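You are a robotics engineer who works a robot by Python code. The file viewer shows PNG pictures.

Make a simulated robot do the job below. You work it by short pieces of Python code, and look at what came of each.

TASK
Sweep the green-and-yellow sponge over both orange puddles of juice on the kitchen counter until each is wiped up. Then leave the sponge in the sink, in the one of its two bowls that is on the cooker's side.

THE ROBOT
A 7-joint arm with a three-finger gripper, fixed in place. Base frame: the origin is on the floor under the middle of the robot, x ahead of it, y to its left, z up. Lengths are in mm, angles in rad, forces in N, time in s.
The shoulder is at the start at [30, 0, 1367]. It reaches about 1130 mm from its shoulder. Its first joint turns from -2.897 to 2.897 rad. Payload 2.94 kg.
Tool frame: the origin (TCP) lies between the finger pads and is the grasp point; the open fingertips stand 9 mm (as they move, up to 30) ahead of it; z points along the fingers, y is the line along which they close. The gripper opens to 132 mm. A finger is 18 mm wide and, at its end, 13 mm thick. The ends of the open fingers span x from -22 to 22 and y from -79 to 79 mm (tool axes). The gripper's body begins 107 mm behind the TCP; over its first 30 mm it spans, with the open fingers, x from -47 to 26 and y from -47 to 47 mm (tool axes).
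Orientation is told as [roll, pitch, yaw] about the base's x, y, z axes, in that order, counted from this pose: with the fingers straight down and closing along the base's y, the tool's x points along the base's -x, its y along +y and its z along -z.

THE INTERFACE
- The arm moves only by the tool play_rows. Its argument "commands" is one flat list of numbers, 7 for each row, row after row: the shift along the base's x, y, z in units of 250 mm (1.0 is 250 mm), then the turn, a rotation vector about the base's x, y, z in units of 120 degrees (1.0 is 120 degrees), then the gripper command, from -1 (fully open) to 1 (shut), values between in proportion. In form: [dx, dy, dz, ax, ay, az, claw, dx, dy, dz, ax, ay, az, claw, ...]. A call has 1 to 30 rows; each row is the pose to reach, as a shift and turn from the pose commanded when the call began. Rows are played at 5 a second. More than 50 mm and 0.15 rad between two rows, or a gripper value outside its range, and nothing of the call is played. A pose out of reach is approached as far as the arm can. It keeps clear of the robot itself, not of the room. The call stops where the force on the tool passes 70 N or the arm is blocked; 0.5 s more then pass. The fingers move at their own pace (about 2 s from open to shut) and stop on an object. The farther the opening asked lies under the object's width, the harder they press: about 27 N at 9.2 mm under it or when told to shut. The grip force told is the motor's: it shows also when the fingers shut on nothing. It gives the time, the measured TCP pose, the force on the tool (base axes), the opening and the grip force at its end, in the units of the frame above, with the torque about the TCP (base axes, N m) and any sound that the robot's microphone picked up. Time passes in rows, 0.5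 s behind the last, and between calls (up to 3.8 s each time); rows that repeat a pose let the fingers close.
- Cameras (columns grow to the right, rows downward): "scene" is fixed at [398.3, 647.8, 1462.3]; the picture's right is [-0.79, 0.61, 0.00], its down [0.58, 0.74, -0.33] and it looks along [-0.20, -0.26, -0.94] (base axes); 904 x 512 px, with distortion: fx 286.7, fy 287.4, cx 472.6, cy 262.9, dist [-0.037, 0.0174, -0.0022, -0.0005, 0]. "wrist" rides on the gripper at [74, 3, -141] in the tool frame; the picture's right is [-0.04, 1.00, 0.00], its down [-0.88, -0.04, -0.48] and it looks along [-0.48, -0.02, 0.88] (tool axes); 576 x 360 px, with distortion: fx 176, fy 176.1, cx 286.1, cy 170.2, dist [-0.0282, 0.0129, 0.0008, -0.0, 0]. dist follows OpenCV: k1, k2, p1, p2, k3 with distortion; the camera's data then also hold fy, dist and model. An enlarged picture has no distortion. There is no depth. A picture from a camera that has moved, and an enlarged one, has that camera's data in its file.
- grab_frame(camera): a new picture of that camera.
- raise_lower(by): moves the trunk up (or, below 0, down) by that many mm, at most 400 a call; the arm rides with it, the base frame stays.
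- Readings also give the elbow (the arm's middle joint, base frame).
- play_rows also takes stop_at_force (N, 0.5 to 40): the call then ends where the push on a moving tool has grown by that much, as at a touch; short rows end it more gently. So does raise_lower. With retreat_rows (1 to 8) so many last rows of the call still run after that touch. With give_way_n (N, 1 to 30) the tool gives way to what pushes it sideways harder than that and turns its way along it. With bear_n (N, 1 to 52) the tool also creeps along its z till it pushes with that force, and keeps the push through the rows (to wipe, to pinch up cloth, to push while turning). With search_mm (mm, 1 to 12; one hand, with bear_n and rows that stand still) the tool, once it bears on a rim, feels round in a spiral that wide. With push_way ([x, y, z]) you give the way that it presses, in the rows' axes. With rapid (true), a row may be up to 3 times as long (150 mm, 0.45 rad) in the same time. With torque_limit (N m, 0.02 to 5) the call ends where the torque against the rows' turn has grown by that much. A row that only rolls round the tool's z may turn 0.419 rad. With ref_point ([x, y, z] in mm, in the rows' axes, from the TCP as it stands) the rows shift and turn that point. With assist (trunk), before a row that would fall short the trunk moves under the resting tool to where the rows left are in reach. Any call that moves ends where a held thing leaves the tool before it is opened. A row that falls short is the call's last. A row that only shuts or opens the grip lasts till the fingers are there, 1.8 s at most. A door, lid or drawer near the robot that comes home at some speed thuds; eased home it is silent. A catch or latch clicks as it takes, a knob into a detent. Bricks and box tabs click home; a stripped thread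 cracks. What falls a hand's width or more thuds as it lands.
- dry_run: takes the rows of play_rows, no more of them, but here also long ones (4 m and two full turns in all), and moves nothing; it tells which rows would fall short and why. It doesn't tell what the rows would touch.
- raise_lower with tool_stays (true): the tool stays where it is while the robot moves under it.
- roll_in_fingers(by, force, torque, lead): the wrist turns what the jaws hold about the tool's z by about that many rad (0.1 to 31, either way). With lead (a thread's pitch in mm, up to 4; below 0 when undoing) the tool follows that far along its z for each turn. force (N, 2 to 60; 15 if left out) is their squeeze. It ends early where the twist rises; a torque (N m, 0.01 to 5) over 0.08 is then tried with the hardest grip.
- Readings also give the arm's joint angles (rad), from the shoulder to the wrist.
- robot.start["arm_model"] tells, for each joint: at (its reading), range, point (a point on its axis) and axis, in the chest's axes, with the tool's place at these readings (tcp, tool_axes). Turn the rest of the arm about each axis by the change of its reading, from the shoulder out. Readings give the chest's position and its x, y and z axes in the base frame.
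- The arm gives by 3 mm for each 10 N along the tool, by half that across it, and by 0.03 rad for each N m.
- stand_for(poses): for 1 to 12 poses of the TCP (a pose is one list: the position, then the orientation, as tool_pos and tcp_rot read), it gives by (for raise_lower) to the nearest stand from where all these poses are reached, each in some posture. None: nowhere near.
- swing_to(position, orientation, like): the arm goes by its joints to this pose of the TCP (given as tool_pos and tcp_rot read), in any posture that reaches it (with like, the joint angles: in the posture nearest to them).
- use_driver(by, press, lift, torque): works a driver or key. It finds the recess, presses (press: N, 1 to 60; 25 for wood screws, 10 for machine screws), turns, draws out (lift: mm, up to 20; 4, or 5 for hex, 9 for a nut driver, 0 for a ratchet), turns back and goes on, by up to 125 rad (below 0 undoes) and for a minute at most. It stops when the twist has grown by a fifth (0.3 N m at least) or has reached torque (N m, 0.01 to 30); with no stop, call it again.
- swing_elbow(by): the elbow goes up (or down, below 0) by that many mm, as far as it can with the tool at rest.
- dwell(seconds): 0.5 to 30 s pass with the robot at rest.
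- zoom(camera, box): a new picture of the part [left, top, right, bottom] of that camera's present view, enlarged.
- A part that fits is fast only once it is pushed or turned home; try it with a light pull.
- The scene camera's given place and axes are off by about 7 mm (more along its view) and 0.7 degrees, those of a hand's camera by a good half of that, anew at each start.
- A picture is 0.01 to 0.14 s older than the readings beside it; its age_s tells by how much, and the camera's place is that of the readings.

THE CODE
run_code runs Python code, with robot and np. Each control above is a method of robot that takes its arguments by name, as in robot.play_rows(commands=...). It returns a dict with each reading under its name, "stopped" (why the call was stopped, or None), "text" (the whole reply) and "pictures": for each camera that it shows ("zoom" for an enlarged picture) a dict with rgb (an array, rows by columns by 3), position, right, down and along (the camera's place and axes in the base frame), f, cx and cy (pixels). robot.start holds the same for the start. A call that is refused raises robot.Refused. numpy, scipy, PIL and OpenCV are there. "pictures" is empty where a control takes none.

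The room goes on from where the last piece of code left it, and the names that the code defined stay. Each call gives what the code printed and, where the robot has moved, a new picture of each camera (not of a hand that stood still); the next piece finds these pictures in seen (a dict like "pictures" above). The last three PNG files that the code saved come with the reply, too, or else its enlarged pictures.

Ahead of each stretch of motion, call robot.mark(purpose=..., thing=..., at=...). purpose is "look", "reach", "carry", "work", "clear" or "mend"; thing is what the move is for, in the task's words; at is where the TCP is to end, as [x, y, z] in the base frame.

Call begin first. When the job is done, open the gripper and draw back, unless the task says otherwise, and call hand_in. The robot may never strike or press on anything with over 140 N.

Request:
begin()

```text
The code runs in /workdir/runs/start0.
time: 0.0
tool_pos: [267.3, 405.3, 1230.6]
tcp_rot: [-0.002, 0.001, 0.001]
force: [0.5, -0.2, 0.2]
moment: [0.0, 0.01, -0.02]
width: 132.0
grasp_force: 0.1
joint angles: [-1.042, -0.098, 0.67, 1.756, 0.0, 0.812, 1.042]
elbow: [99.4, 112.6, 1757.6]
trunk travel left (down, up): [-430.0, 110.0]
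chest position: [2.8, 5.0, 1366.0]
chest axes: [[1.0, 0.0, -0.0021], [0.0, 1.0, -0.0036], [0.0021, 0.0036, 1.0]]
at 0 s; pictures: scene, wrist
```

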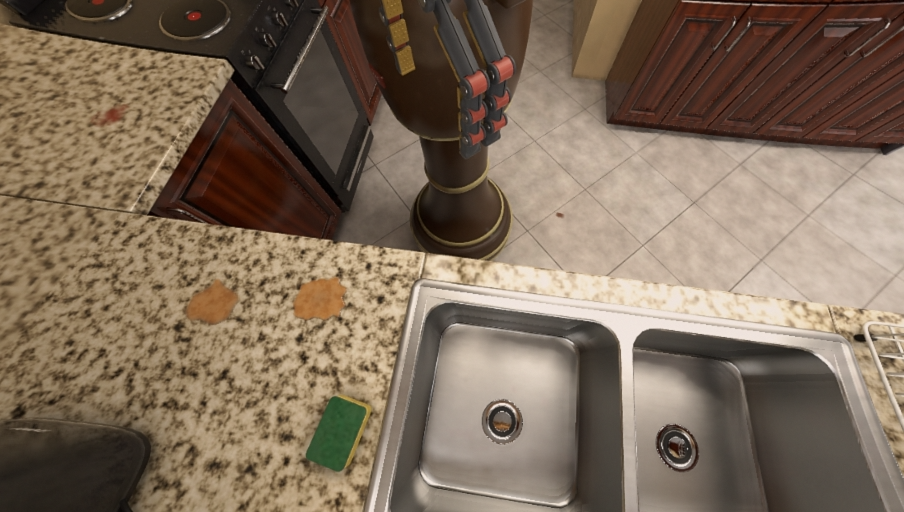

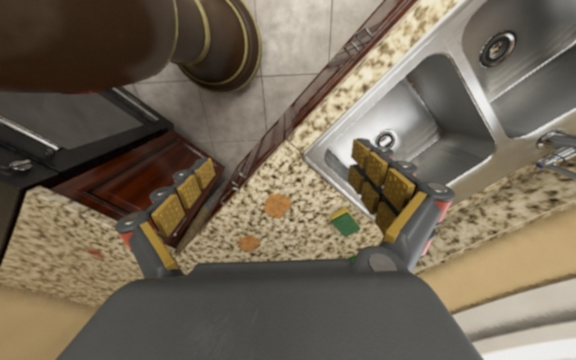

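```python
print(robot.start.keys())
print(robot.start['arm_model'])
for k,p in robot.start['pictures'].items():
    print(k,{a:b for a,b in p.items() if a!='rgb'})
z1=robot.zoom(camera='scene',box=[160,250,400,490])
z2=robot.zoom(camera='wrist',box=[220,170,380,270])
z3=robot.zoom(camera='scene',box=[280,380,400,490])
for z in (z1,z2,z3):
    print({a:(b if a!='rgb' else b.shape) for a,b in z['pictures']['zoom'].items()})
```

```text
dict_keys(['stopped', 'text', 'time', 'tool_pos', 'tcp_rot', 'force', 'moment', 'width', 'grasp_force', 'joint angles', 'elbow', 'trunk travel left (down, up)', 'chest position', 'chest axes', 'pictures', 'arm_model'])
{'at': [-1.04144, -0.09861, 0.67038, 1.75528, 0.00052, 0.81175, 1.04109], 'range': [[-2.86234, 2.86234], [-1.46608, 2.05949], [-0.45379, 1.65806], [0.03491, 2.56563], [-2.86234, 2.86234], [-2.00713, 2.00713], [-3.00197, 3.00197]], 'point': [[27.5, -4.2, -176.9], [27.2, -4.9, 1.1], [15.6, -24.7, 223.5], [94.0, 109.4, 389.7], [157.1, 217.2, 329.8], [260.6, 394.1, 138.0], [260.8, 394.5, 68.0]], 'axis': [[0.0021, 0.0036, -1.0], [-0.8632, 0.5049, 0.0], [-0.8632, 0.5049, 0.0], [-0.8632, 0.5049, 0.0], [0.3687, 0.6303, -0.6832], [-0.863, 0.5052, 0.0003], [0.0032, 0.0061, -1.0]], 'slides': [False, False, False, False, False, False, False], 'tcp': [261.4, 395.7, -130.0], 'tool_axes': [[-1.0, 0.0, -0.0032], [-0.0001, 1.0, 0.0061], [0.0032, 0.0061, -1.0]]}
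scene {'position': array([ 398.3,  647.8, 1462.3]), 'right': array([-0.7904,  0.6126,  0.    ]), 'down': array([ 0.5774,  0.745 , -0.3342]), 'along': array([-0.2047, -0.2641, -0.9425]), 'f': 286.7, 'cx': 472.6, 'cy': 262.9, 'fy': 287.4, 'dist': array([-0.037 ,  0.0174, -0.0022, -0.0005,  0.    ]), 'model': 'radial', 'age_s': 0.045}
wrist {'position': array([ 192.8,  408. , 1370.4]), 'right': array([ 0.0431,  0.9991, -0.0026]), 'down': array([ 0.8793, -0.0367,  0.4747]), 'along': array([ 0.4742, -0.0227, -0.8801]), 'f': 176.0, 'cx': 286.1, 'cy': 170.2, 'fy': 176.1, 'dist': array([-0.0282,  0.0129,  0.0008, -0.    ,  0.    ]), 'model': 'radial', 'age_s': 0.036}
{'position': array([ 398.3,  647.8, 1462.3]), 'right': array([-0.7904,  0.6126,  0.    ]), 'down': array([ 0.5774,  0.745 , -0.3342]), 'along': array([-0.2047, -0.2641, -0.9425]), 'f': 599.3, 'cx': 860.6, 'cy': 26.8, 'age_s': 0.045, 'rgb': (513, 904, 3)}
{'position': array([ 192.8,  408. , 1370.4]), 'right': array([ 0.0431,  0.9991, -0.0026]), 'down': array([ 0.8793, -0.0367,  0.4747]), 'along': array([ 0.4742, -0.0227, -0.8801]), 'f': 624.1, 'cx': 237.7, 'cy': 0.9, 'age_s': 0.036, 'rgb': (358, 576, 3)}
{'position': array([ 398.3,  647.8, 1462.3]), 'right': array([-0.7904,  0.6126,  0.    ]), 'down': array([ 0.5774,  0.745 , -0.3342]), 'along': array([-0.2047, -0.2641, -0.9425]), 'f': 1284.8, 'cx': 1057.3, 'cy': -529.1, 'age_s': 0.045, 'rgb': (513, 904, 3)}
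at 0 s; pictures: 002_zoom.png, 003_zoom.png, 004_zoom.png
```

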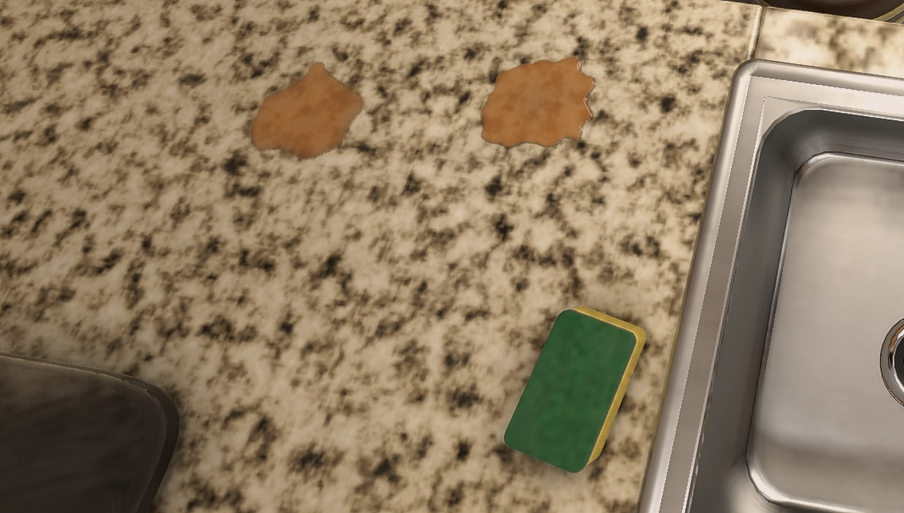

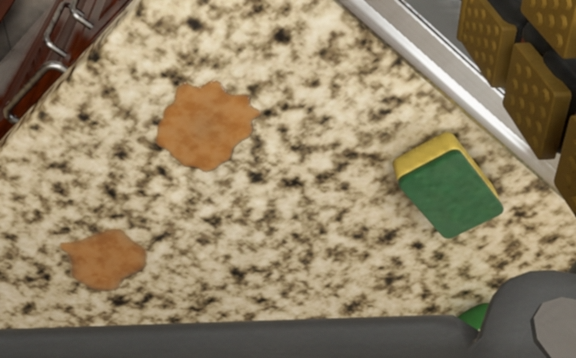

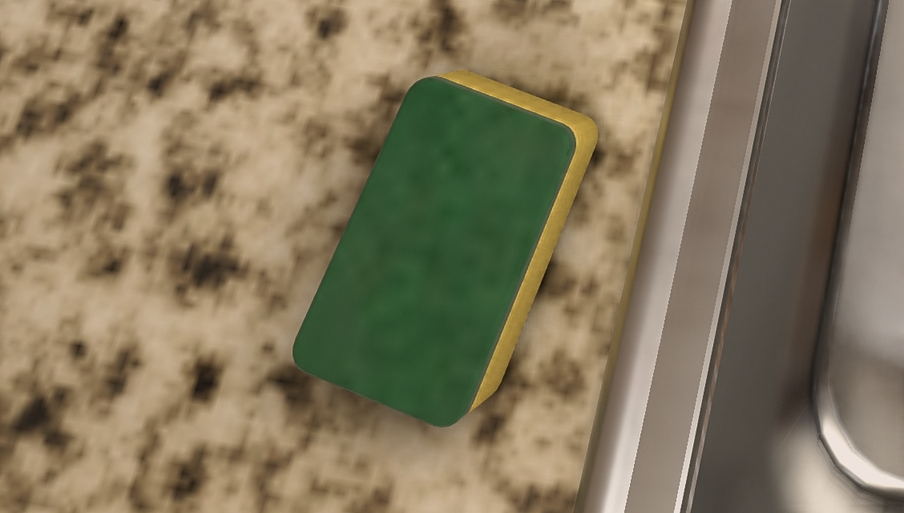

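```python
import cv2
from PIL import Image
def ray(p,u,v):
    if 'dist' in p:
        K=np.array([[p['f'],0,p['cx']],[0,p.get('fy',p['f']),p['cy']],[0,0,1]])
        x,y=cv2.undistortPoints(np.array([[[u,v]]],float),K,np.array(p['dist'],float))[0,0]
    else:
        x,y=(u-p['cx'])/p['f'],(v-p['cy'])/p['f']
    d=p['along']+x*p['right']+y*p['down']
    return np.array(p['position']),d/np.linalg.norm(d)
def onz(p,u,v,z):
    o,d=ray(p,u,v); return o+d*(z-o[2])/d[2]
def tri(*rs):
    A=np.zeros((3,3));b=np.zeros(3)
    for o,d in rs:
        M=np.eye(3)-np.outer(d,d);A+=M;b+=M@o
    x=np.linalg.solve(A,b)
    return x,[round(float(np.linalg.norm(np.cross(x-o,d))),1) for o,d in rs]
def proj(p,X):
    X=np.array(X,float)-p['position']
    c=np.array([X@p['right'],X@p['down'],X@p['along']])
    K=np.array([[p['f'],0,p['cx']],[0,p.get('fy',p['f']),p['cy']],[0,0,1]])
    return cv2.projectPoints(c[None],np.zeros(3),np.zeros(3),K,np.array(p.get('dist',np.zeros(5)),float))[0][0,0]
np.set_printoptions(precision=3,suppress=True)
A=z1['pictures']['zoom'];B=z2['pictures']['zoom'];C=z3['pictures']['zoom']
S0=robot.start['pictures']['scene'];W0=robot.start['pictures']['wrist']
print('p1',tri(ray(A,538,104),ray(B,205,125)))
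print('p2',tri(ray(A,306,114),ray(B,107,260)))
print('p2 tip',tri(ray(A,317,63),ray(B,61,246)))
print('sponge top',tri(ray(C,435,250),ray(B,450,193)))
for c,b in [((420,78),(398,181)),((572,130),(458,149)),((455,426),(502,209)),((294,362),(448,237))]:
    print(tri(ray(C,*c),ray(B,*b)))
print('drain',tri(ray(S0,502,421),ray(W0,386,140)))
print('drain2',tri(ray(S0,677,447),ray(W0,497,49)))
print('sink corner',tri(ray(S0,417,280),ray(W0,303,154)))
z4=robot.zoom(camera='wrist',box=[300,200,576,360])
z5=robot.zoom(camera='scene',box=[340,250,760,512])
```

```text
p1 (array([567.416, 363.555, 909.417]), [5.2, 5.2])
p2 (array([735.239, 248.487, 920.599]), [3.9, 3.9])
p2 tip (array([710.15 , 205.563, 920.842]), [5.5, 5.5])
sponge top (array([647.872, 594.401, 926.928]), [3.3, 3.3])
(array([622.048, 541.178, 934.471]), [3.9, 3.9])
(array([585.322, 591.839, 935.101]), [3.2, 3.2])
(array([667.08 , 646.241, 930.507]), [3.8, 3.8])
(array([699.364, 595.707, 935.174]), [2.9, 2.9])
drain (array([424.529, 787.099, 717.786]), [4.0, 4.0])
drain2 (array([ 140.443, 1084.9  ,  698.247]), [7.2, 7.2])
sink corner (array([390.786, 448.893, 904.14 ]), [3.2, 3.2])
at 0 s; pictures: 005_zoom.png, 006_zoom.png
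```

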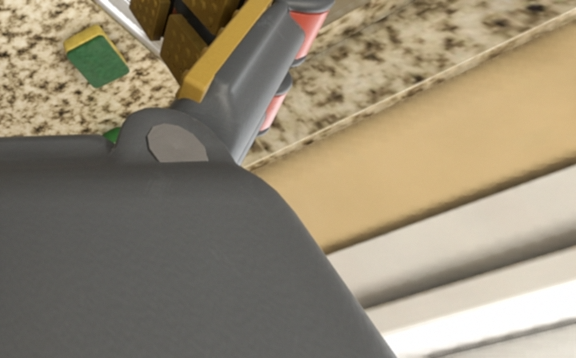

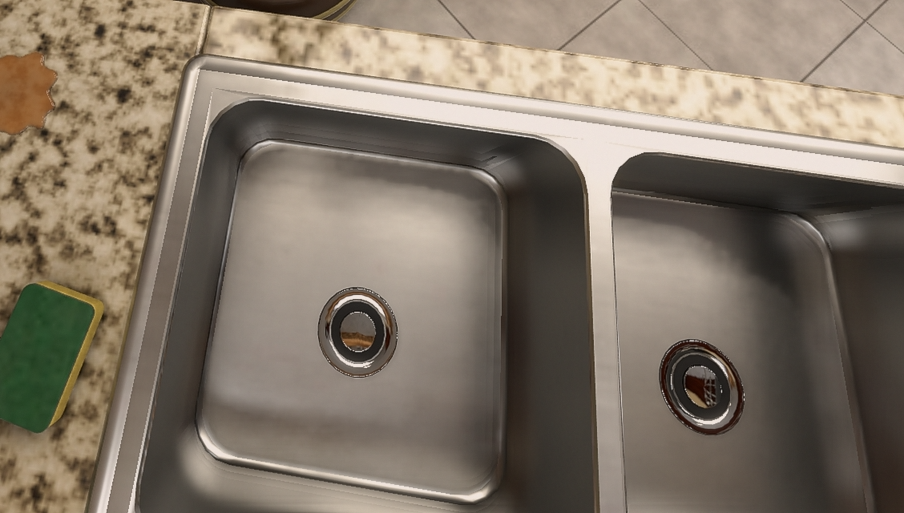

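```python
from scipy.spatial.transform import Rotation as R
for z in (910,950,1000,1050): print('green',onz(B,475,315,z), proj(S0,onz(B,475,315,z)))
for px in [(150,440),(130,428),(135,500),(20,420)]: print('dark thing',onz(S0,*px,910),onz(S0,*px,1000))
for px in [(150,215),(330,240),(425,253),(700,288)]: print('edge',onz(S0,*px,910))
for px in [(445,326),(578,342),(573,503),(421,480)]: print('bowl floor',onz(S0,*px,715))
for px in [(430,303),(620,325),(622,505),(392,505)]: print('bowl rim',onz(S0,*px,910))
def rotm(rpy): return R.from_euler('xyz',rpy)
cmd={'p':np.array(robot.start['tool_pos'],float),'r':rotm(robot.start['tcp_rot']),'c':-1.0}
def claw(w): return 1-w/66.
def mkrows(poses):
    out=[]
    for p,r,c in poses:
        out+=list((np.array(p)-cmd['p'])/250)+list((r*cmd['r'].inv()).as_rotvec()/np.radians(120))+[float(c)]
    return [float(x) for x in out]
def line(p,rpy,c,n,ease=True,frm=None):
    p0,r0,c0=frm if frm else (cmd['p'],cmd['r'],cmd['c'])
    r1=rotm(rpy);dv=(r1*r0.inv()).as_rotvec();out=[]
    for i in range(1,n+1):
        s=i/n
        if ease: s=0.5-0.5*np.cos(np.pi*s)
        out.append((p0+(np.array(p,float)-p0)*s,R.from_rotvec(dv*s)*r0,c0+(c-c0)*s))
    return out
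def play(poses,**kw):
    r=robot.play_rows(commands=mkrows(poses),**kw)
    if r['stopped'] or 'bear_n' in kw:
        cmd.update(p=np.array(r['tool_pos'],float),r=rotm(r['tcp_rot']),c=poses[-1][2])
    else: cmd.update(p=np.array(poses[-1][0],float),r=poses[-1][1],c=poses[-1][2])
    print(r['text']);return r
print(robot.stand_for(poses=[[645,594,940,0,0,.6],[567,363,940,0,0,.6],[790,200,940,0,0,.6],[420,700,760,0,0,.6]])['text'])
print(robot.dry_run(commands=mkrows(line([640,590,1050],[0,0,.6],claw(90),18)))['text'])
```

```text
green [861.79  650.836 910.   ] [229.305 565.47 ]
green [803.667 629.738 950.   ] [241.723 535.186]
green [ 731.014  603.366 1000.   ] [257.878 494.436]
green [ 658.361  576.994 1050.   ] [275.251 449.102]
dark thing [906.216 410.951 910.   ] [ 823.448  449.547 1000.   ]
dark thing [926.305 372.066 910.   ] [ 840.264  416.999 1000.   ]
dark thing [945.553 481.686 910.   ] [ 856.375  508.755 1000.   ]
dark thing [1049.654  251.474  910.   ] [ 943.513  316.057 1000.   ]
edge [773.784 -30.125 910.   ]
edge [485.911 267.636 910.   ]
edge [342.978 415.544 910.   ]
edge [-50.938 817.172 910.   ]
bowl floor [397.427 530.805 715.   ]
bowl floor [154.843 770.76  715.   ]
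bowl floor [ 402.262 1009.2    715.   ]
bowl floor [638.493 771.499 715.   ]
bowl rim [394.803 507.628 910.   ]
bowl rim [132.26 766.33 910.  ]
bowl rim [341.161 965.283 910.   ]
bowl rim [631.926 738.985 910.   ]
by: None
every row is in reach
at 0 s; pictures: scene, wrist
```

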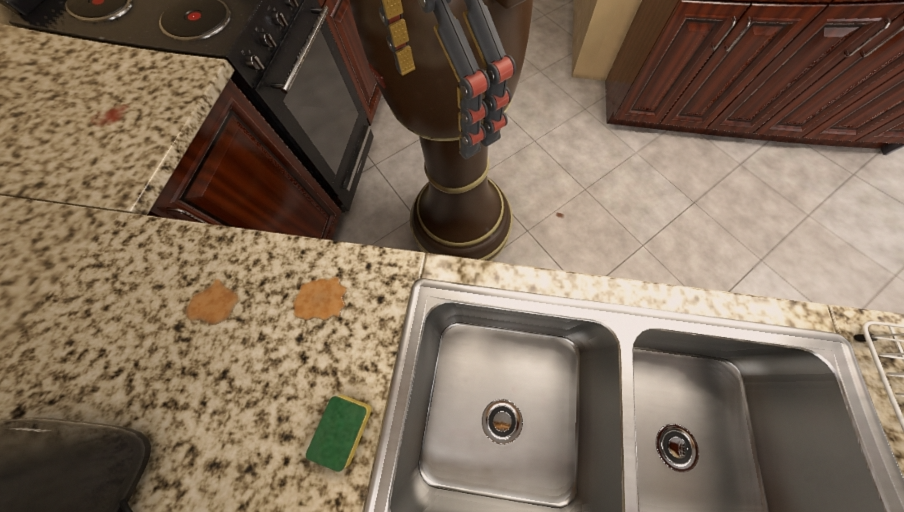

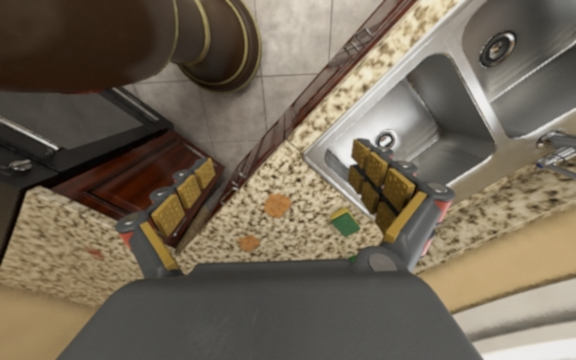

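```python
for p in [[645,594,940,0,0,.6],[567,363,940,0,0,.6],[790,200,940,0,0,.6],[420,700,760,0,0,.6],[370,660,760,0,0,.8],[350,680,745,0,0,.8],[350,680,745,0,-.2,.8],[350,680,800,0,0,.8],[350,680,1000,0,0,.8]]:
    print(p,robot.stand_for(poses=[p])['text'], '|', robot.dry_run(commands=mkrows(line(p[:3],p[3:],claw(90),1)))['text'])
```

```text
[645, 594, 940, 0, 0, 0.6] by: None | every row is in reach
[567, 363, 940, 0, 0, 0.6] by: 0.0 | every row is in reach
[790, 200, 940, 0, 0, 0.6] by: -100.0 | every row is in reach
[420, 700, 760, 0, 0, 0.6] by: -300.0 | every row is in reach
[370, 660, 760, 0, 0, 0.8] by: -300.0 | every row is in reach
[350, 680, 745, 0, 0, 0.8] by: -300.0 | every row is in reach
[350, 680, 745, 0, -0.2, 0.8] by: -300.0 | every row is in reach
[350, 680, 800, 0, 0, 0.8] by: -200.0 | every row is in reach
[350, 680, 1000, 0, 0, 0.8] by: 0.0 | every row is in reach
at 0 s; pictures: scene, wrist
```

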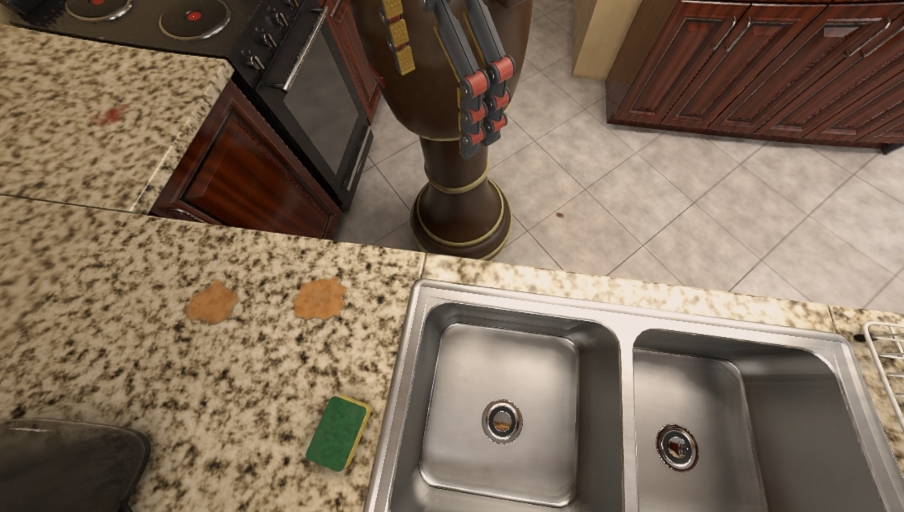

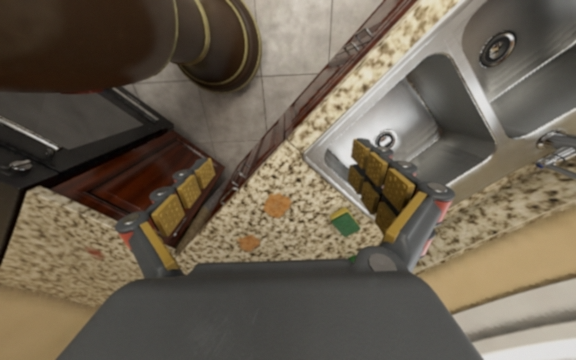

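```python
for pit in (-.12,-.16,-.2,-.25):
    print(pit,[robot.stand_for(poses=[p])['text'] for p in [[645,594,940,0,pit,.6],[530,390,940,0,pit,.9],[800,200,940,0,pit,.9],[380,740,750,0,pit,.8]]], robot.stand_for(poses=[[645,594,940,0,pit,.6],[530,390,940,0,pit,.9],[800,200,940,0,pit,.9],[380,740,750,0,pit,.8]])['text'])
z6=robot.zoom(camera='scene',box=[340,0,560,170])
```

```text
-0.12 ['by: None', 'by: 0.0', 'by: -100.0', 'by: -300.0'] by: None
-0.16 ['by: -100.0', 'by: 0.0', 'by: -100.0', 'by: -300.0'] by: -200.0
-0.2 ['by: -100.0', 'by: 0.0', 'by: -100.0', 'by: -300.0'] by: -200.0
-0.25 ['by: -100.0', 'by: 0.0', 'by: -100.0', 'by: -300.0'] by: -200.0
at 0 s; pictures: scene, wrist, 049_zoom.png
```

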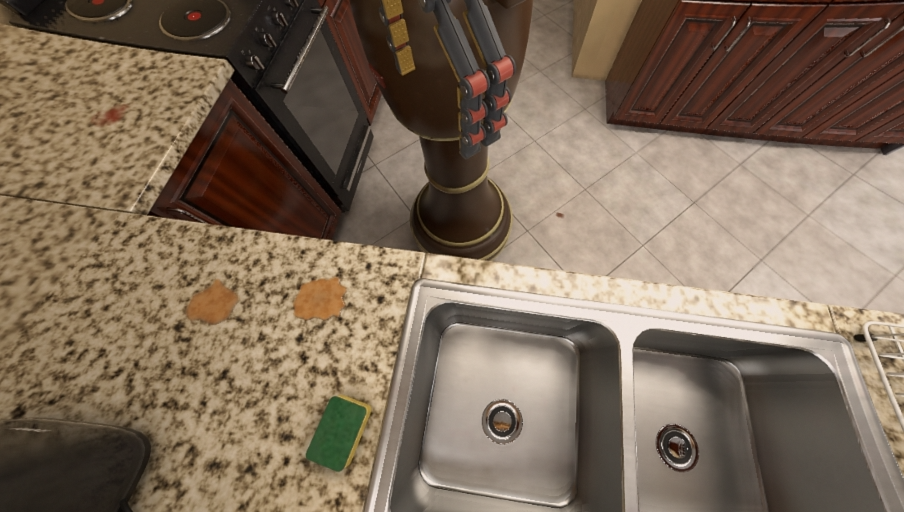

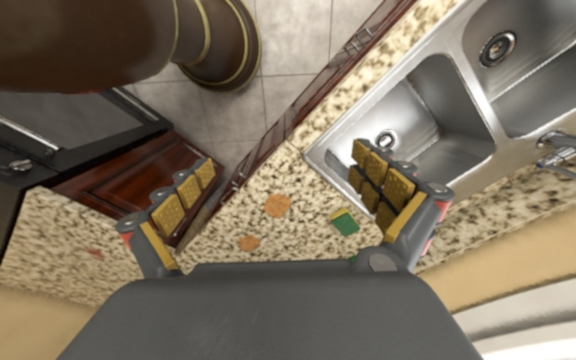

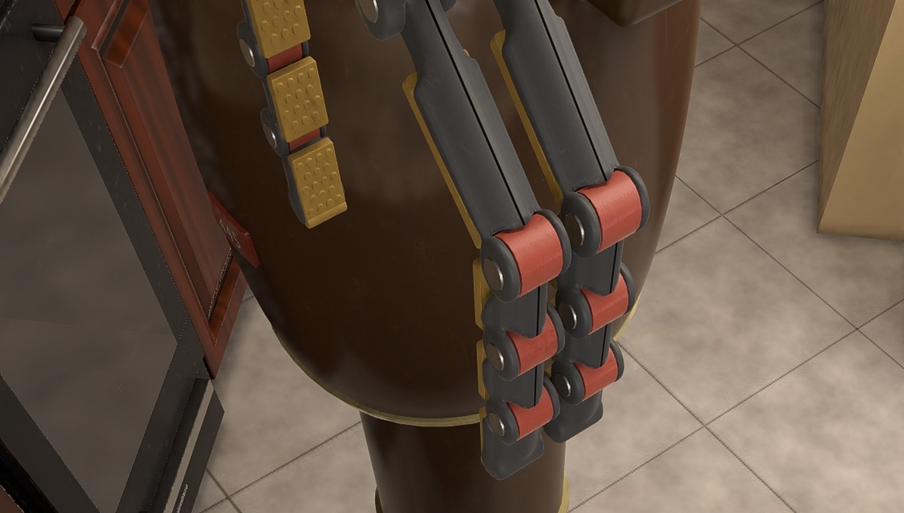

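```python
PIT=-0.16
robot.mark(purpose='reach',thing='green-and-yellow sponge',at=[634,586,1025])
r=robot.raise_lower(by=-200);print(r['text'])
cmd.update(p=np.array(r['tool_pos'],float),r=rotm(r['tcp_rot']))
W1=robot.grab_frame(camera='wrist')['pictures']['wrist']
S1=robot.grab_frame(camera='scene')['pictures']['scene'];r1=r
Image.fromarray(S1['rgb']).save('s1.png')
if not r['stopped']:
    r=play(line([634,586,1025],[0,PIT,.6],claw(92),15))
```

```text
time: 3.2
tool_pos: [267.1, 404.5, 1030.7]
tcp_rot: [-0.002, 0.001, 0.001]
force: [-0.2, 0.2, -0.5]
moment: [0.0, 0.0, 0.0]
width: 132.0
grasp_force: 0.1
joint angles: [-1.04, -0.103, 0.684, 1.745, 0.002, 0.813, 1.04]
elbow: [97.2, 116.9, 1557.2]
trunk travel left (down, up): [-230.0, 310.0]
chest position: [2.3, 2.8, 1167.5]
chest axes: [[1.0, 0.0, -0.002], [0.0, 1.0, -0.0034], [0.002, 0.0034, 1.0]]
time: 7.2
tool_pos: [632.1, 585.7, 1027.2]
tcp_rot: [0.004, -0.156, 0.596]
force: [-0.1, -0.7, 0.1]
moment: [0.04, -0.04, 0.01]
width: 92.5
grasp_force: 0.0
joint angles: [-0.778, 0.822, 0.297, 0.756, -0.028, 1.107, 0.19]
elbow: [300.9, 270.0, 1383.0]
joints allow a turn about the tool's z of: [2.793, -3.142]
trunk travel left (down, up): [-230.0, 310.0]
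chest position: [6.0, 5.4, 1166.6]
chest axes: [[1.0, 0.0, -0.005], [0.0, 1.0, -0.0054], [0.005, 0.0054, 1.0]]
at 7 s; pictures: scene, wrist, s1.png
```

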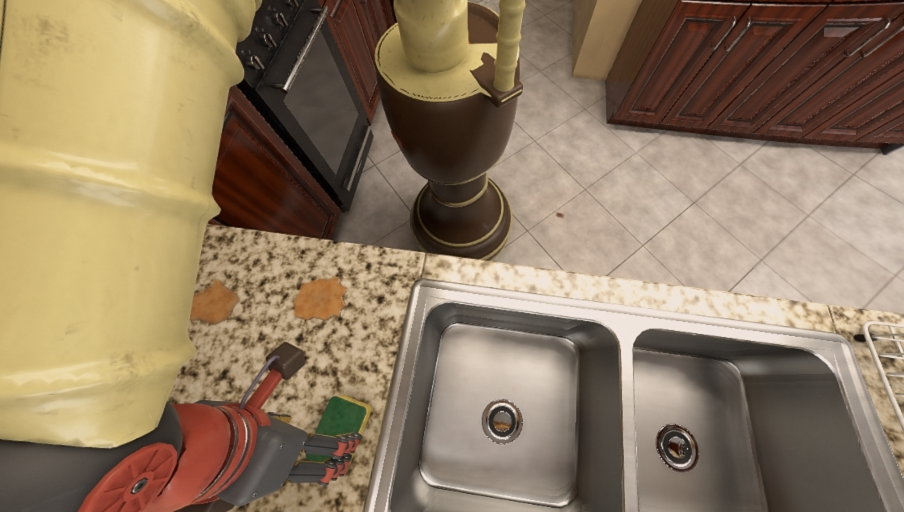

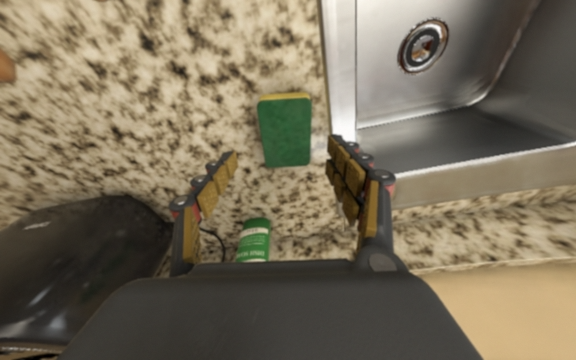

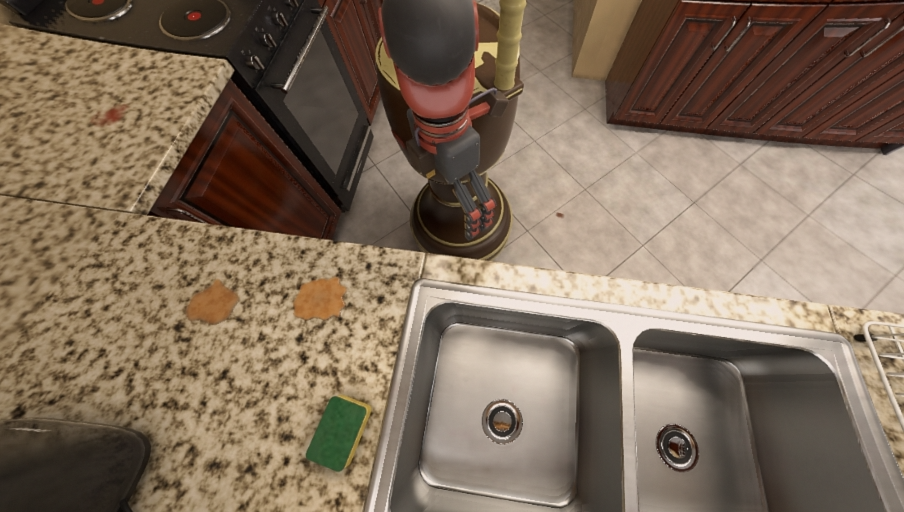

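```python
r2=r;W2=seen['wrist'];S2=seen['scene']
D=robot.zoom(camera='wrist',box=[195,80,375,192])['pictures']['zoom']
E=robot.zoom(camera='scene',box=[240,385,420,495])['pictures']['zoom']
Image.fromarray(D['rgb']).resize((1152,2*D['rgb'].shape[0]),Image.BICUBIC).save('d.png')
Image.fromarray(E['rgb']).save('e.png')
Image.fromarray(W1['rgb']).resize((1152,720),Image.BICUBIC).save('w1.png')
```

```text
at 7 s; pictures: d.png, e.png, w1.png
```

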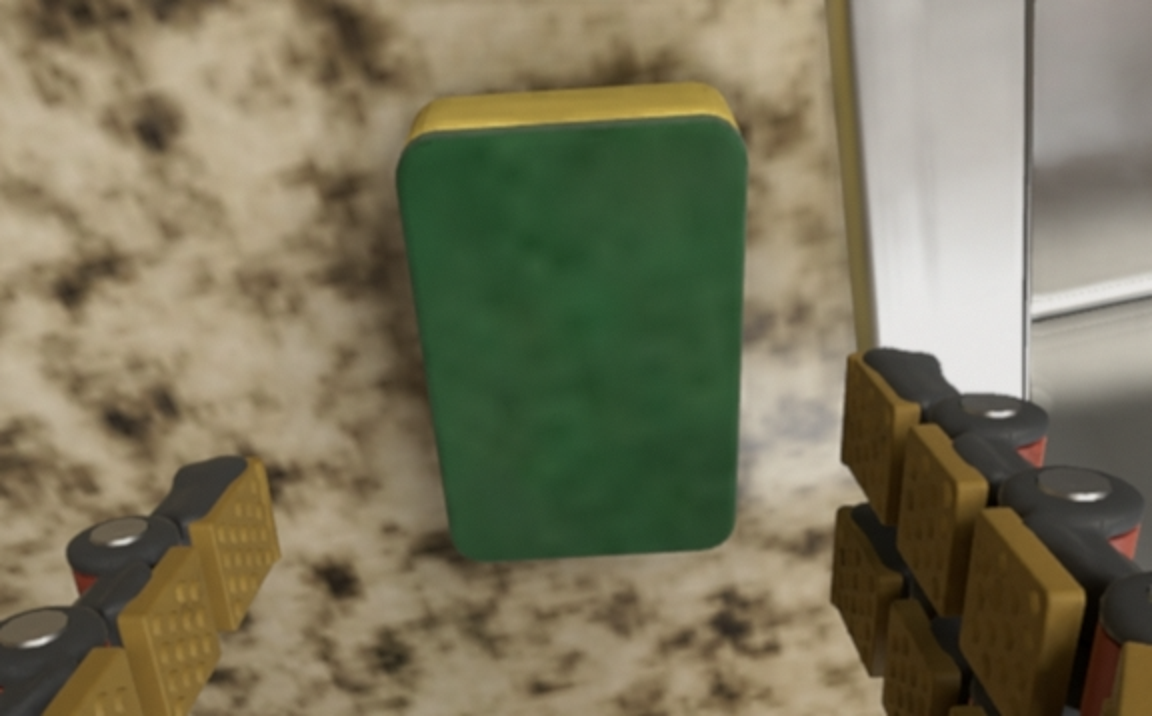

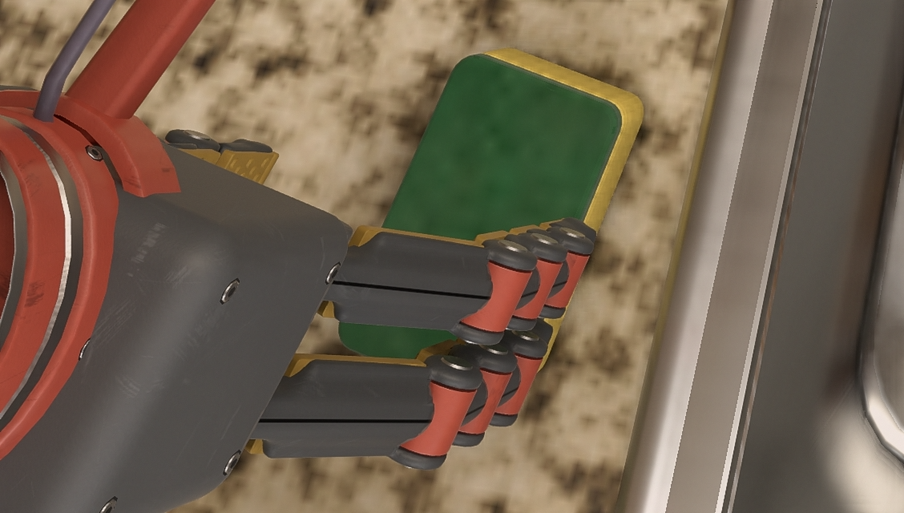

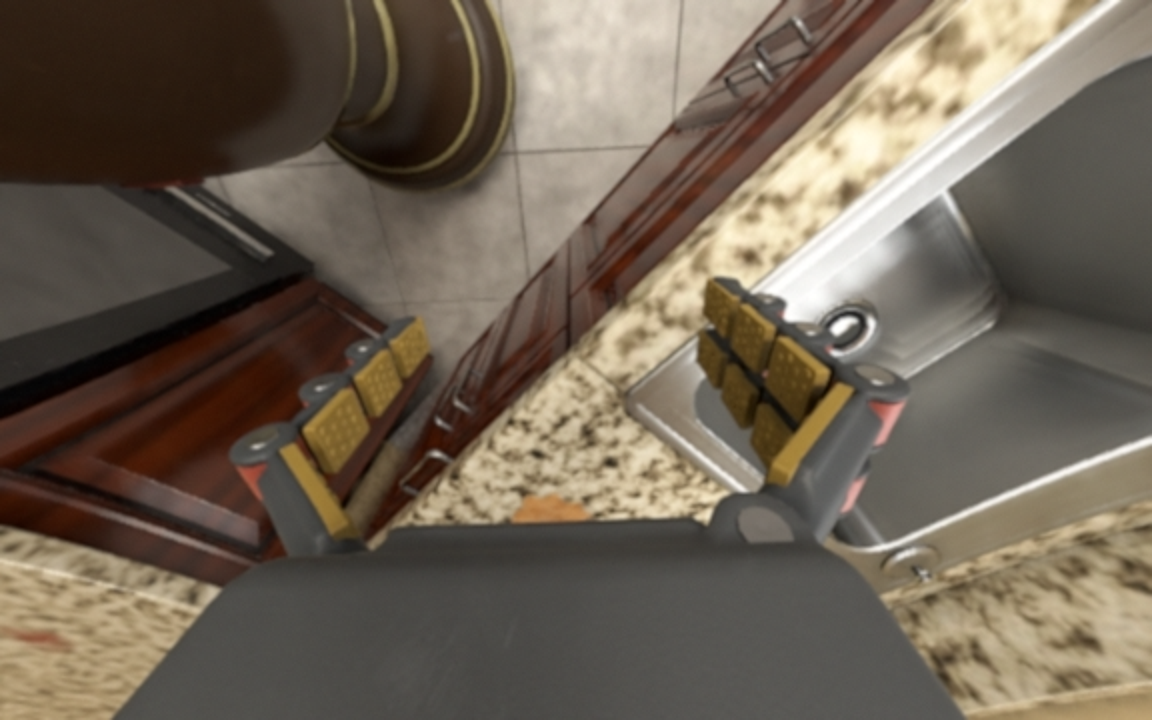

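```python
R0=np.diag([-1.,1,-1])
def toolR(r): return rotm(r['tcp_rot']).as_matrix()@R0
def intool(r,o,d): M=toolR(r);return M.T@(o-np.array(r['tool_pos'])),M.T@d
for px,y in [((262,460),-46.25),((281,553),-46.25),((847,355),46.25),((841,458),46.25),((836,508),46.25),((832,597),46.25)]:
    o,d=intool(r2,*ray(D,px[0]/2,px[1]/2));print('tip92',o+d*(y-o[1])/d[1])
for px,y in [((423,317),-66),((431,350),-66),((707,279),66),((703,314),66),((699,329),66),((697,361),66)]:
    o,d=intool(r1,*ray(W1,px[0]/2,px[1]/2));print('tip132',o+d*(y-o[1])/d[1])
for c,b,d in [((418,80),(399,181),(408,148)),((571,130),(458,149),(738,126)),((455,425),(502,209),(727,541)),((295,363),(448,237),(462,555))]:
    print('all',tri(ray(C,*c),ray(B,*b),ray(D,d[0]/2,d[1]/2)),'wrist only',tri(ray(B,*b),ray(D,d[0]/2,d[1]/2)))
def ortho(p,z,x0,x1,y0,y1,s=1.):
    xs,ys=np.meshgrid(np.arange(x0,x1,s),np.arange(y0,y1,s))
    X=np.stack([xs,ys,np.full_like(xs,z)],-1).reshape(-1,3)-p['position']
    c=np.stack([X@p['right'],X@p['down'],X@p['along']],-1)
    K=np.array([[p['f'],0,p['cx']],[0,p.get('fy',p['f']),p['cy']],[0,0,1]])
    uv=cv2.projectPoints(c,np.zeros(3),np.zeros(3),K,np.array(p.get('dist',np.zeros(5)),float))[0].reshape(xs.shape+(2,)).astype(np.float32)
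    return cv2.remap(p['rgb'],uv[...,0],uv[...,1],cv2.INTER_LINEAR)
def g(a): return cv2.GaussianBlur(cv2.cvtColor(a,cv2.COLOR_RGB2GRAY).astype(np.float32),(0,0),1.5)
for nm,P in (('B',B),('A',A)):
  for z in range(890,921,5):
    t=g(ortho(W2,z,610,700,440,520));im=g(ortho(P,z,585,725,415,545))
    m=cv2.matchTemplate(im,t,cv2.TM_CCOEFF_NORMED);_,mx,_,loc=cv2.minMaxLoc(m)
    print(nm,z,round(mx,2),loc[0]-25,loc[1]-25)
```

```text
tip92 [ 14.149 -46.25   10.291]
tip92 [ -1.249 -46.25   10.838]
tip92 [13.692 46.25  50.094]
tip92 [-5.104 46.25  48.781]
tip92 [-15.56   46.25   49.778]
tip92 [-33.42   46.25   47.575]
tip132 [ 12.473 -66.     -1.964]
tip132 [ -3.734 -66.     -2.745]
tip132 [14.903 66.    25.034]
tip132 [-3.434 66.    23.752]
tip132 [-13.352  66.     26.298]
tip132 [-31.155  66.     22.595]
all (array([623.012, 541.686, 934.112]), [3.6, 3.2, 0.4]) wrist only (array([622.963, 540.237, 936.909]), [1.3, 1.3])
all (array([586.246, 592.113, 934.448]), [3.1, 3.0, 0.8]) wrist only (array([586.685, 590.674, 936.868]), [1.3, 1.3])
all (array([665.348, 646.447, 933.558]), [3.5, 4.5, 2.1]) wrist only (array([662.781, 642.709, 939.13 ]), [2.8, 2.8])
all (array([701.241, 595.957, 934.053]), [3.9, 2.4, 1.6]) wrist only (array([702.811, 594.984, 934.772]), [0.6, 0.6])
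B 890 0.95 13 6
B 895 0.96 10 4
B 900 0.97 7 2
B 905 0.98 4 0
B 910 0.99 0 -1
B 915 0.99 -3 -3
B 920 0.99 -6 -5
A 890 0.93 -5 5
A 895 0.95 -6 5
A 900 0.97 -6 5
A 905 0.97 -6 5
A 910 0.98 -7 6
A 915 0.99 -7 6
A 920 0.99 -7 6
at 7 s; pictures: none, as the robot has not moved
```

```python
from scipy.optimize import least_squares
r0=robot.start
def corr(p,q,r=None):
    p=dict(p)
    if r is None: M=np.eye(3)
    else: M=toolR(r)
    Rr=R.from_rotvec(M@q[3:6]).as_matrix()
    p['position']=p['position']+M@q[:3]
    for k in ('right','down','along'): p[k]=Rr@p[k]
    return p
obs=[] # (kind, [(pic,reading,px)])
def match(P,Q,x,y,z=912,h=28):
    t=g(ortho(P,z,x-h,x+h,y-h,y+h));im=g(ortho(Q,z,x-h-20,x+h+20,y-h-20,y+h+20))
    m=cv2.matchTemplate(im,t,cv2.TM_CCOEFF_NORMED);_,mx,_,(i,j)=cv2.minMaxLoc(m)
    if not(0<i<40 and 0<j<40): return 0,None
    di=.5*(m[j,i-1]-m[j,i+1])/(m[j,i-1]-2*m[j,i]+m[j,i+1]);dj=.5*(m[j-1,i]-m[j+1,i])/(m[j-1,i]-2*m[j,i]+m[j+1,i])
    return mx,proj(Q,[x+i+di-20,y+j+dj-20,z])
for x in range(520,860,45):
  for y in range(280,640,45):
    u=proj(A,[x,y,912])
    if not(40<u[0]<860 and 40<u[1]<470) or np.hypot(x-645,y-594)<100 or proj(A,[x,y,912])[0]>640: continue
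    o=[(A,None,u)]
    for Q,rr in ((B,r0),(W2,r2)):
        mx,px=match(A,Q,x,y)
        if mx>.9:o.append((Q,rr,px))
    if len(o)>1: obs.append((0,o))
print(len(obs),sum(len(o)==3 for _,o in obs))
for c,b,d in [((418,80),(399,181),(408,148)),((571,130),(458,149),(738,126)),((455,425),(502,209),(727,541)),((295,363),(448,237),(462,555))]:
    obs.append((1,[(C,None,c),(B,r0,b),(D,r2,(d[0]/2,d[1]/2))]))
obs.append((2,[(S0,None,(502,421)),(W0,r0,(385,139.5)),(W2,r2,(424,46.5)),(W1,r1,(424,163.5))]))
tips=[(D,r2,px,xy,1) for px,xy in [((262,460),(9,-46.25)),((281,553),(-9,-46.25)),((847,355),(22,46.25)),((841,458),(4,46.25)),((836,508),(-4,46.25)),((832,597),(-22,46.25))]]+[(W1,r1,px,xy,0) for px,xy in [((423,317),(9,-66)),((431,350),(-9,-66)),((707,279),(22,66)),((703,314),(4,66)),((699,329),(-4,66)),((697,361),(-22,66))]]
def cp(P,rr,q): return corr(P,q[6:12]) if rr is None else corr(P,q[:6],rr)
def res(q):
    e=list(q[:3]/3)+list(q[3:6]/.005)+list(q[6:9]/6)+list(q[9:12]/.009)
    for k,o in obs:
        X=np.array([onz(cp(P,rr,q),*px,q[12+k]) for P,rr,px in o])[:,:2]
        e+=list((X-X.mean(0)).ravel()/(1,1,2)[k])
    for P,rr,px,xy,k in tips:
        o,d=intool(rr,*ray(cp(P,rr,q),px[0]/2,px[1]/2));z=q[15] if k else 9
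        e+=list(((o+d*(z-o[2])/d[2])[:2]-xy)/1.)
    return np.array(e)
s=least_squares(res,np.r_[np.zeros(12),910,936,715,27],x_scale=np.r_[[1]*3,[.002]*3,[1]*3,[.002]*3,[1]*4]);q=s.x
print(q,np.sqrt(np.mean(s.fun**2)),np.sqrt(np.diag(np.linalg.inv(s.jac.T@s.jac))))
Dc=cp(D,r2,q)
cs=np.array([onz(Dc,u/2,v/2,q[13]) for u,v in [(394,135),(749,112),(735,548),(455,563)]]);print(cs,cs.mean(0),[np.linalg.norm(cs[i]-cs[i-1]) for i in range(4)])
ax=cs[2]+cs[3]-cs[0]-cs[1];print('yaw',np.arctan2(ax[1],ax[0]))
print('bottom front edge',onz(Dc,570/2,89/2,q[12]),'top front',onz(Dc,570/2,123/2,q[13]))
for px in [(826,0),(840,180),(858,345)]: 
    X=onz(Dc,px[0]/2,px[1]/2,q[12]);print('rim',X,rotm([0,0,-.6]).apply(X-cs.mean(0)))
```

```text
42 16
[  0.754   3.922  -0.684  -0.008   0.002  -0.001   3.994  -0.999  -2.688
  -0.009   0.005   0.015 915.446 943.515 750.332  27.385] 0.3827642785938101 [0.482 0.429 0.807 0.002 0.001 0.002 2.128 2.211 1.947 0.004 0.004 0.003
 1.223 1.313 2.766 1.016]
[[615.412 542.037 943.515]
 [578.206 594.64  943.515]
 [657.55  650.694 943.515]
 [695.206 596.999 943.515]] [636.594 596.093 943.515] [np.float64(96.89042718913169), np.float64(64.43085854703433), np.float64(97.14695896764933), np.float64(65.58355658683885)]
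yaw 0.609123126419901
bottom front edge [597.51  568.855 915.446] top front [596.818 568.148 943.515]
rim [557.611 602.501 915.446] [-61.569  49.886 -28.069]
rim [582.839 627.169 915.446] [-26.819  56.001 -28.069]
rim [610.069 655.446 915.446] [ 11.621  63.963 -28.069]
at 7 s; pictures: none, as the robot has not moved
```

```python
cmd.update(p=np.array(r2['tool_pos'],float),r=rotm(r2['tcp_rot']))
G=[634,594.2,955]
robot.mark(purpose='reach',thing='green-and-yellow sponge',at=G)
r=play(line(G,[0,PIT,.609],claw(82),7))
if not r['stopped'] and abs(r['force'][2])<4:
    r=play([(cmd['p'],cmd['r'],claw(54))])
r3=r
F=robot.zoom(camera='scene',box=[260,380,420,480])['pictures']['zoom']
```

```text
time: 9.0
tool_pos: [634.9, 594.4, 954.8]
tcp_rot: [-0.006, -0.159, 0.607]
force: [0.0, 0.1, -1.3]
moment: [-0.03, 0.02, -0.02]
width: 83.2
grasp_force: 0.1
joint angles: [-0.787, 0.894, 0.326, 0.742, -0.038, 1.014, 0.199]
elbow: [311.2, 283.0, 1345.6]
joints allow a turn about the tool's z of: [2.793, -3.142]
trunk travel left (down, up): [-230.0, 310.0]
chest position: [6.2, 5.7, 1166.6]
chest axes: [[1.0, 0.0, -0.0052], [0.0, 1.0, -0.0057], [0.0052, 0.0057, 1.0]]
time: 10.1
tool_pos: [635.2, 594.3, 954.8]
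tcp_rot: [-0.005, -0.163, 0.612]
force: [0.6, -0.3, 0.3]
mean force: [0.09, 0.13, 0.53]
moment: [0.01, -0.03, 0.01]
width: 56.0
grasp_force: 4.6
joint angles: [-0.787, 0.894, 0.328, 0.744, -0.038, 1.011, 0.194]
elbow: [311.2, 283.0, 1345.6]
joints allow a turn about the tool's z of: [2.793, -3.142]
trunk travel left (down, up): [-230.0, 310.0]
chest position: [6.1, 5.5, 1166.6]
chest axes: [[1.0, 0.0, -0.0051], [0.0, 1.0, -0.0055], [0.0051, 0.0055, 1.0]]
at 10 s; pictures: scene, wrist, 060_zoom.png
```

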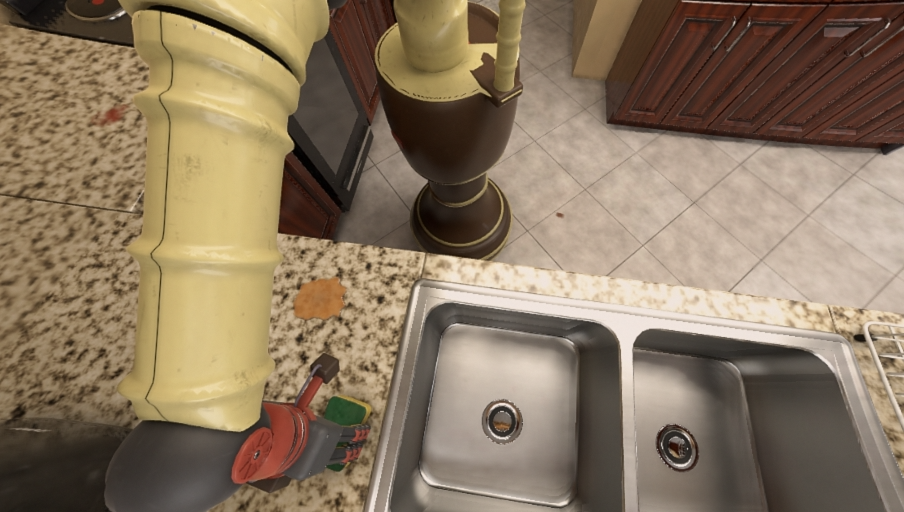

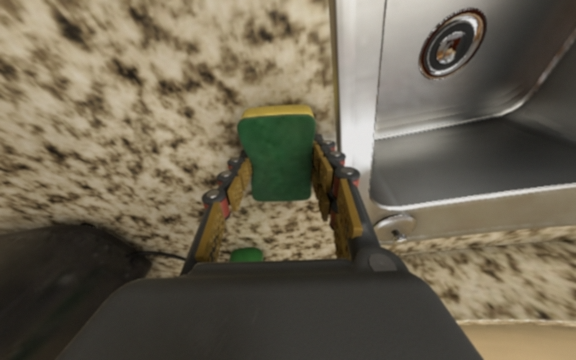

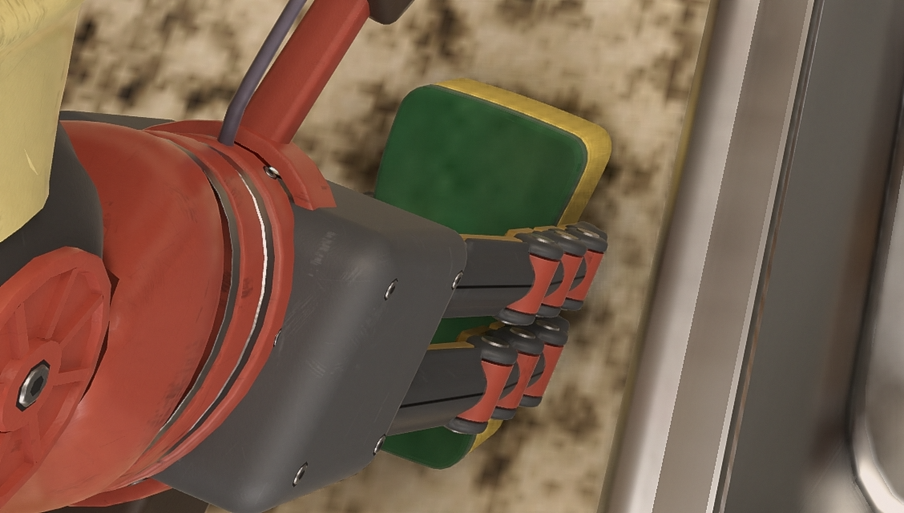

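```python
r=play([(cmd['p'],cmd['r'],claw(42))]);r3=r
Ac=cp(A,None,q)
O=ortho(Ac,915.4,440,900,130,520)
hsv=cv2.cvtColor(O,cv2.COLOR_RGB2HSV)
m=((hsv[...,1]>140)&(hsv[...,0]<17)&(hsv[...,2]>110)).astype(np.uint8)
m=cv2.morphologyEx(m,cv2.MORPH_OPEN,np.ones((3,3)))
n,lab,st,cen=cv2.connectedComponentsWithStats(m);pud=[]
for i in range(1,n):
    if st[i,4]>500:
        pts=np.argwhere(lab==i)[:,::-1]+[440,130];pud.append(pts);print(st[i],pts.mean(0))
pud.sort(key=lambda p:p[:,0].mean())
u=pud[1].mean(0)-pud[0].mean(0);u/=np.linalg.norm(u);v=np.array([-u[1],u[0]]);print(u,v,np.arctan2(v[1],v[0]))
for p in pud:
    d=p-pud[0].mean(0);print((d@u).min(),(d@u).max(),(d@v).min(),(d@v).max())
O2=O.copy();O2[cv2.morphologyEx(m,cv2.MORPH_GRADIENT,np.ones((2,2)))>0]=[0,0,255]
Image.fromarray(O2[::-1]).resize((920,780)).save('o.png')
H=robot.zoom(camera='wrist',box=[190,95,370,207])['pictures']['zoom'];Image.fromarray(H['rgb']).save('h.png')
F=robot.zoom(camera='scene',box=[260,380,420,480])['pictures']['zoom'];Image.fromarray(F['rgb']).save('f.png')
```

```text
time: 11.3
tool_pos: [633.8, 594.8, 954.4]
tcp_rot: [-0.005, -0.163, 0.612]
force: [-0.4, 0.5, 1.6]
mean force: [0.04, 0.03, 1.47]
moment: [0.04, 0.01, 0.02]
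width: 44.6
grasp_force: 7.7
joint angles: [-0.785, 0.894, 0.326, 0.744, -0.037, 1.012, 0.192]
elbow: [313.9, 279.9, 1345.8]
joints allow a turn about the tool's z of: [2.793, -3.142]
trunk travel left (down, up): [-230.0, 310.0]
chest position: [6.0, 5.5, 1166.6]
chest axes: [[1.0, 0.0, -0.0051], [0.0, 1.0, -0.0055], [0.0051, 0.0055, 1.0]]
[ 259   77   90   86 5328] [741.726 248.379]
[  75  191  105   98 6517] [566.821 366.871]
[ 0.828 -0.561] [0.561 0.828] 0.9753515424611675
-50.24088006738689 50.23138160052509 -42.712568408322454 39.78610195657568
164.88525982944827 257.66493324404104 -48.68654288857105 39.68661290403922
at 11 s; pictures: scene, wrist, o.png, h.png, f.png
```

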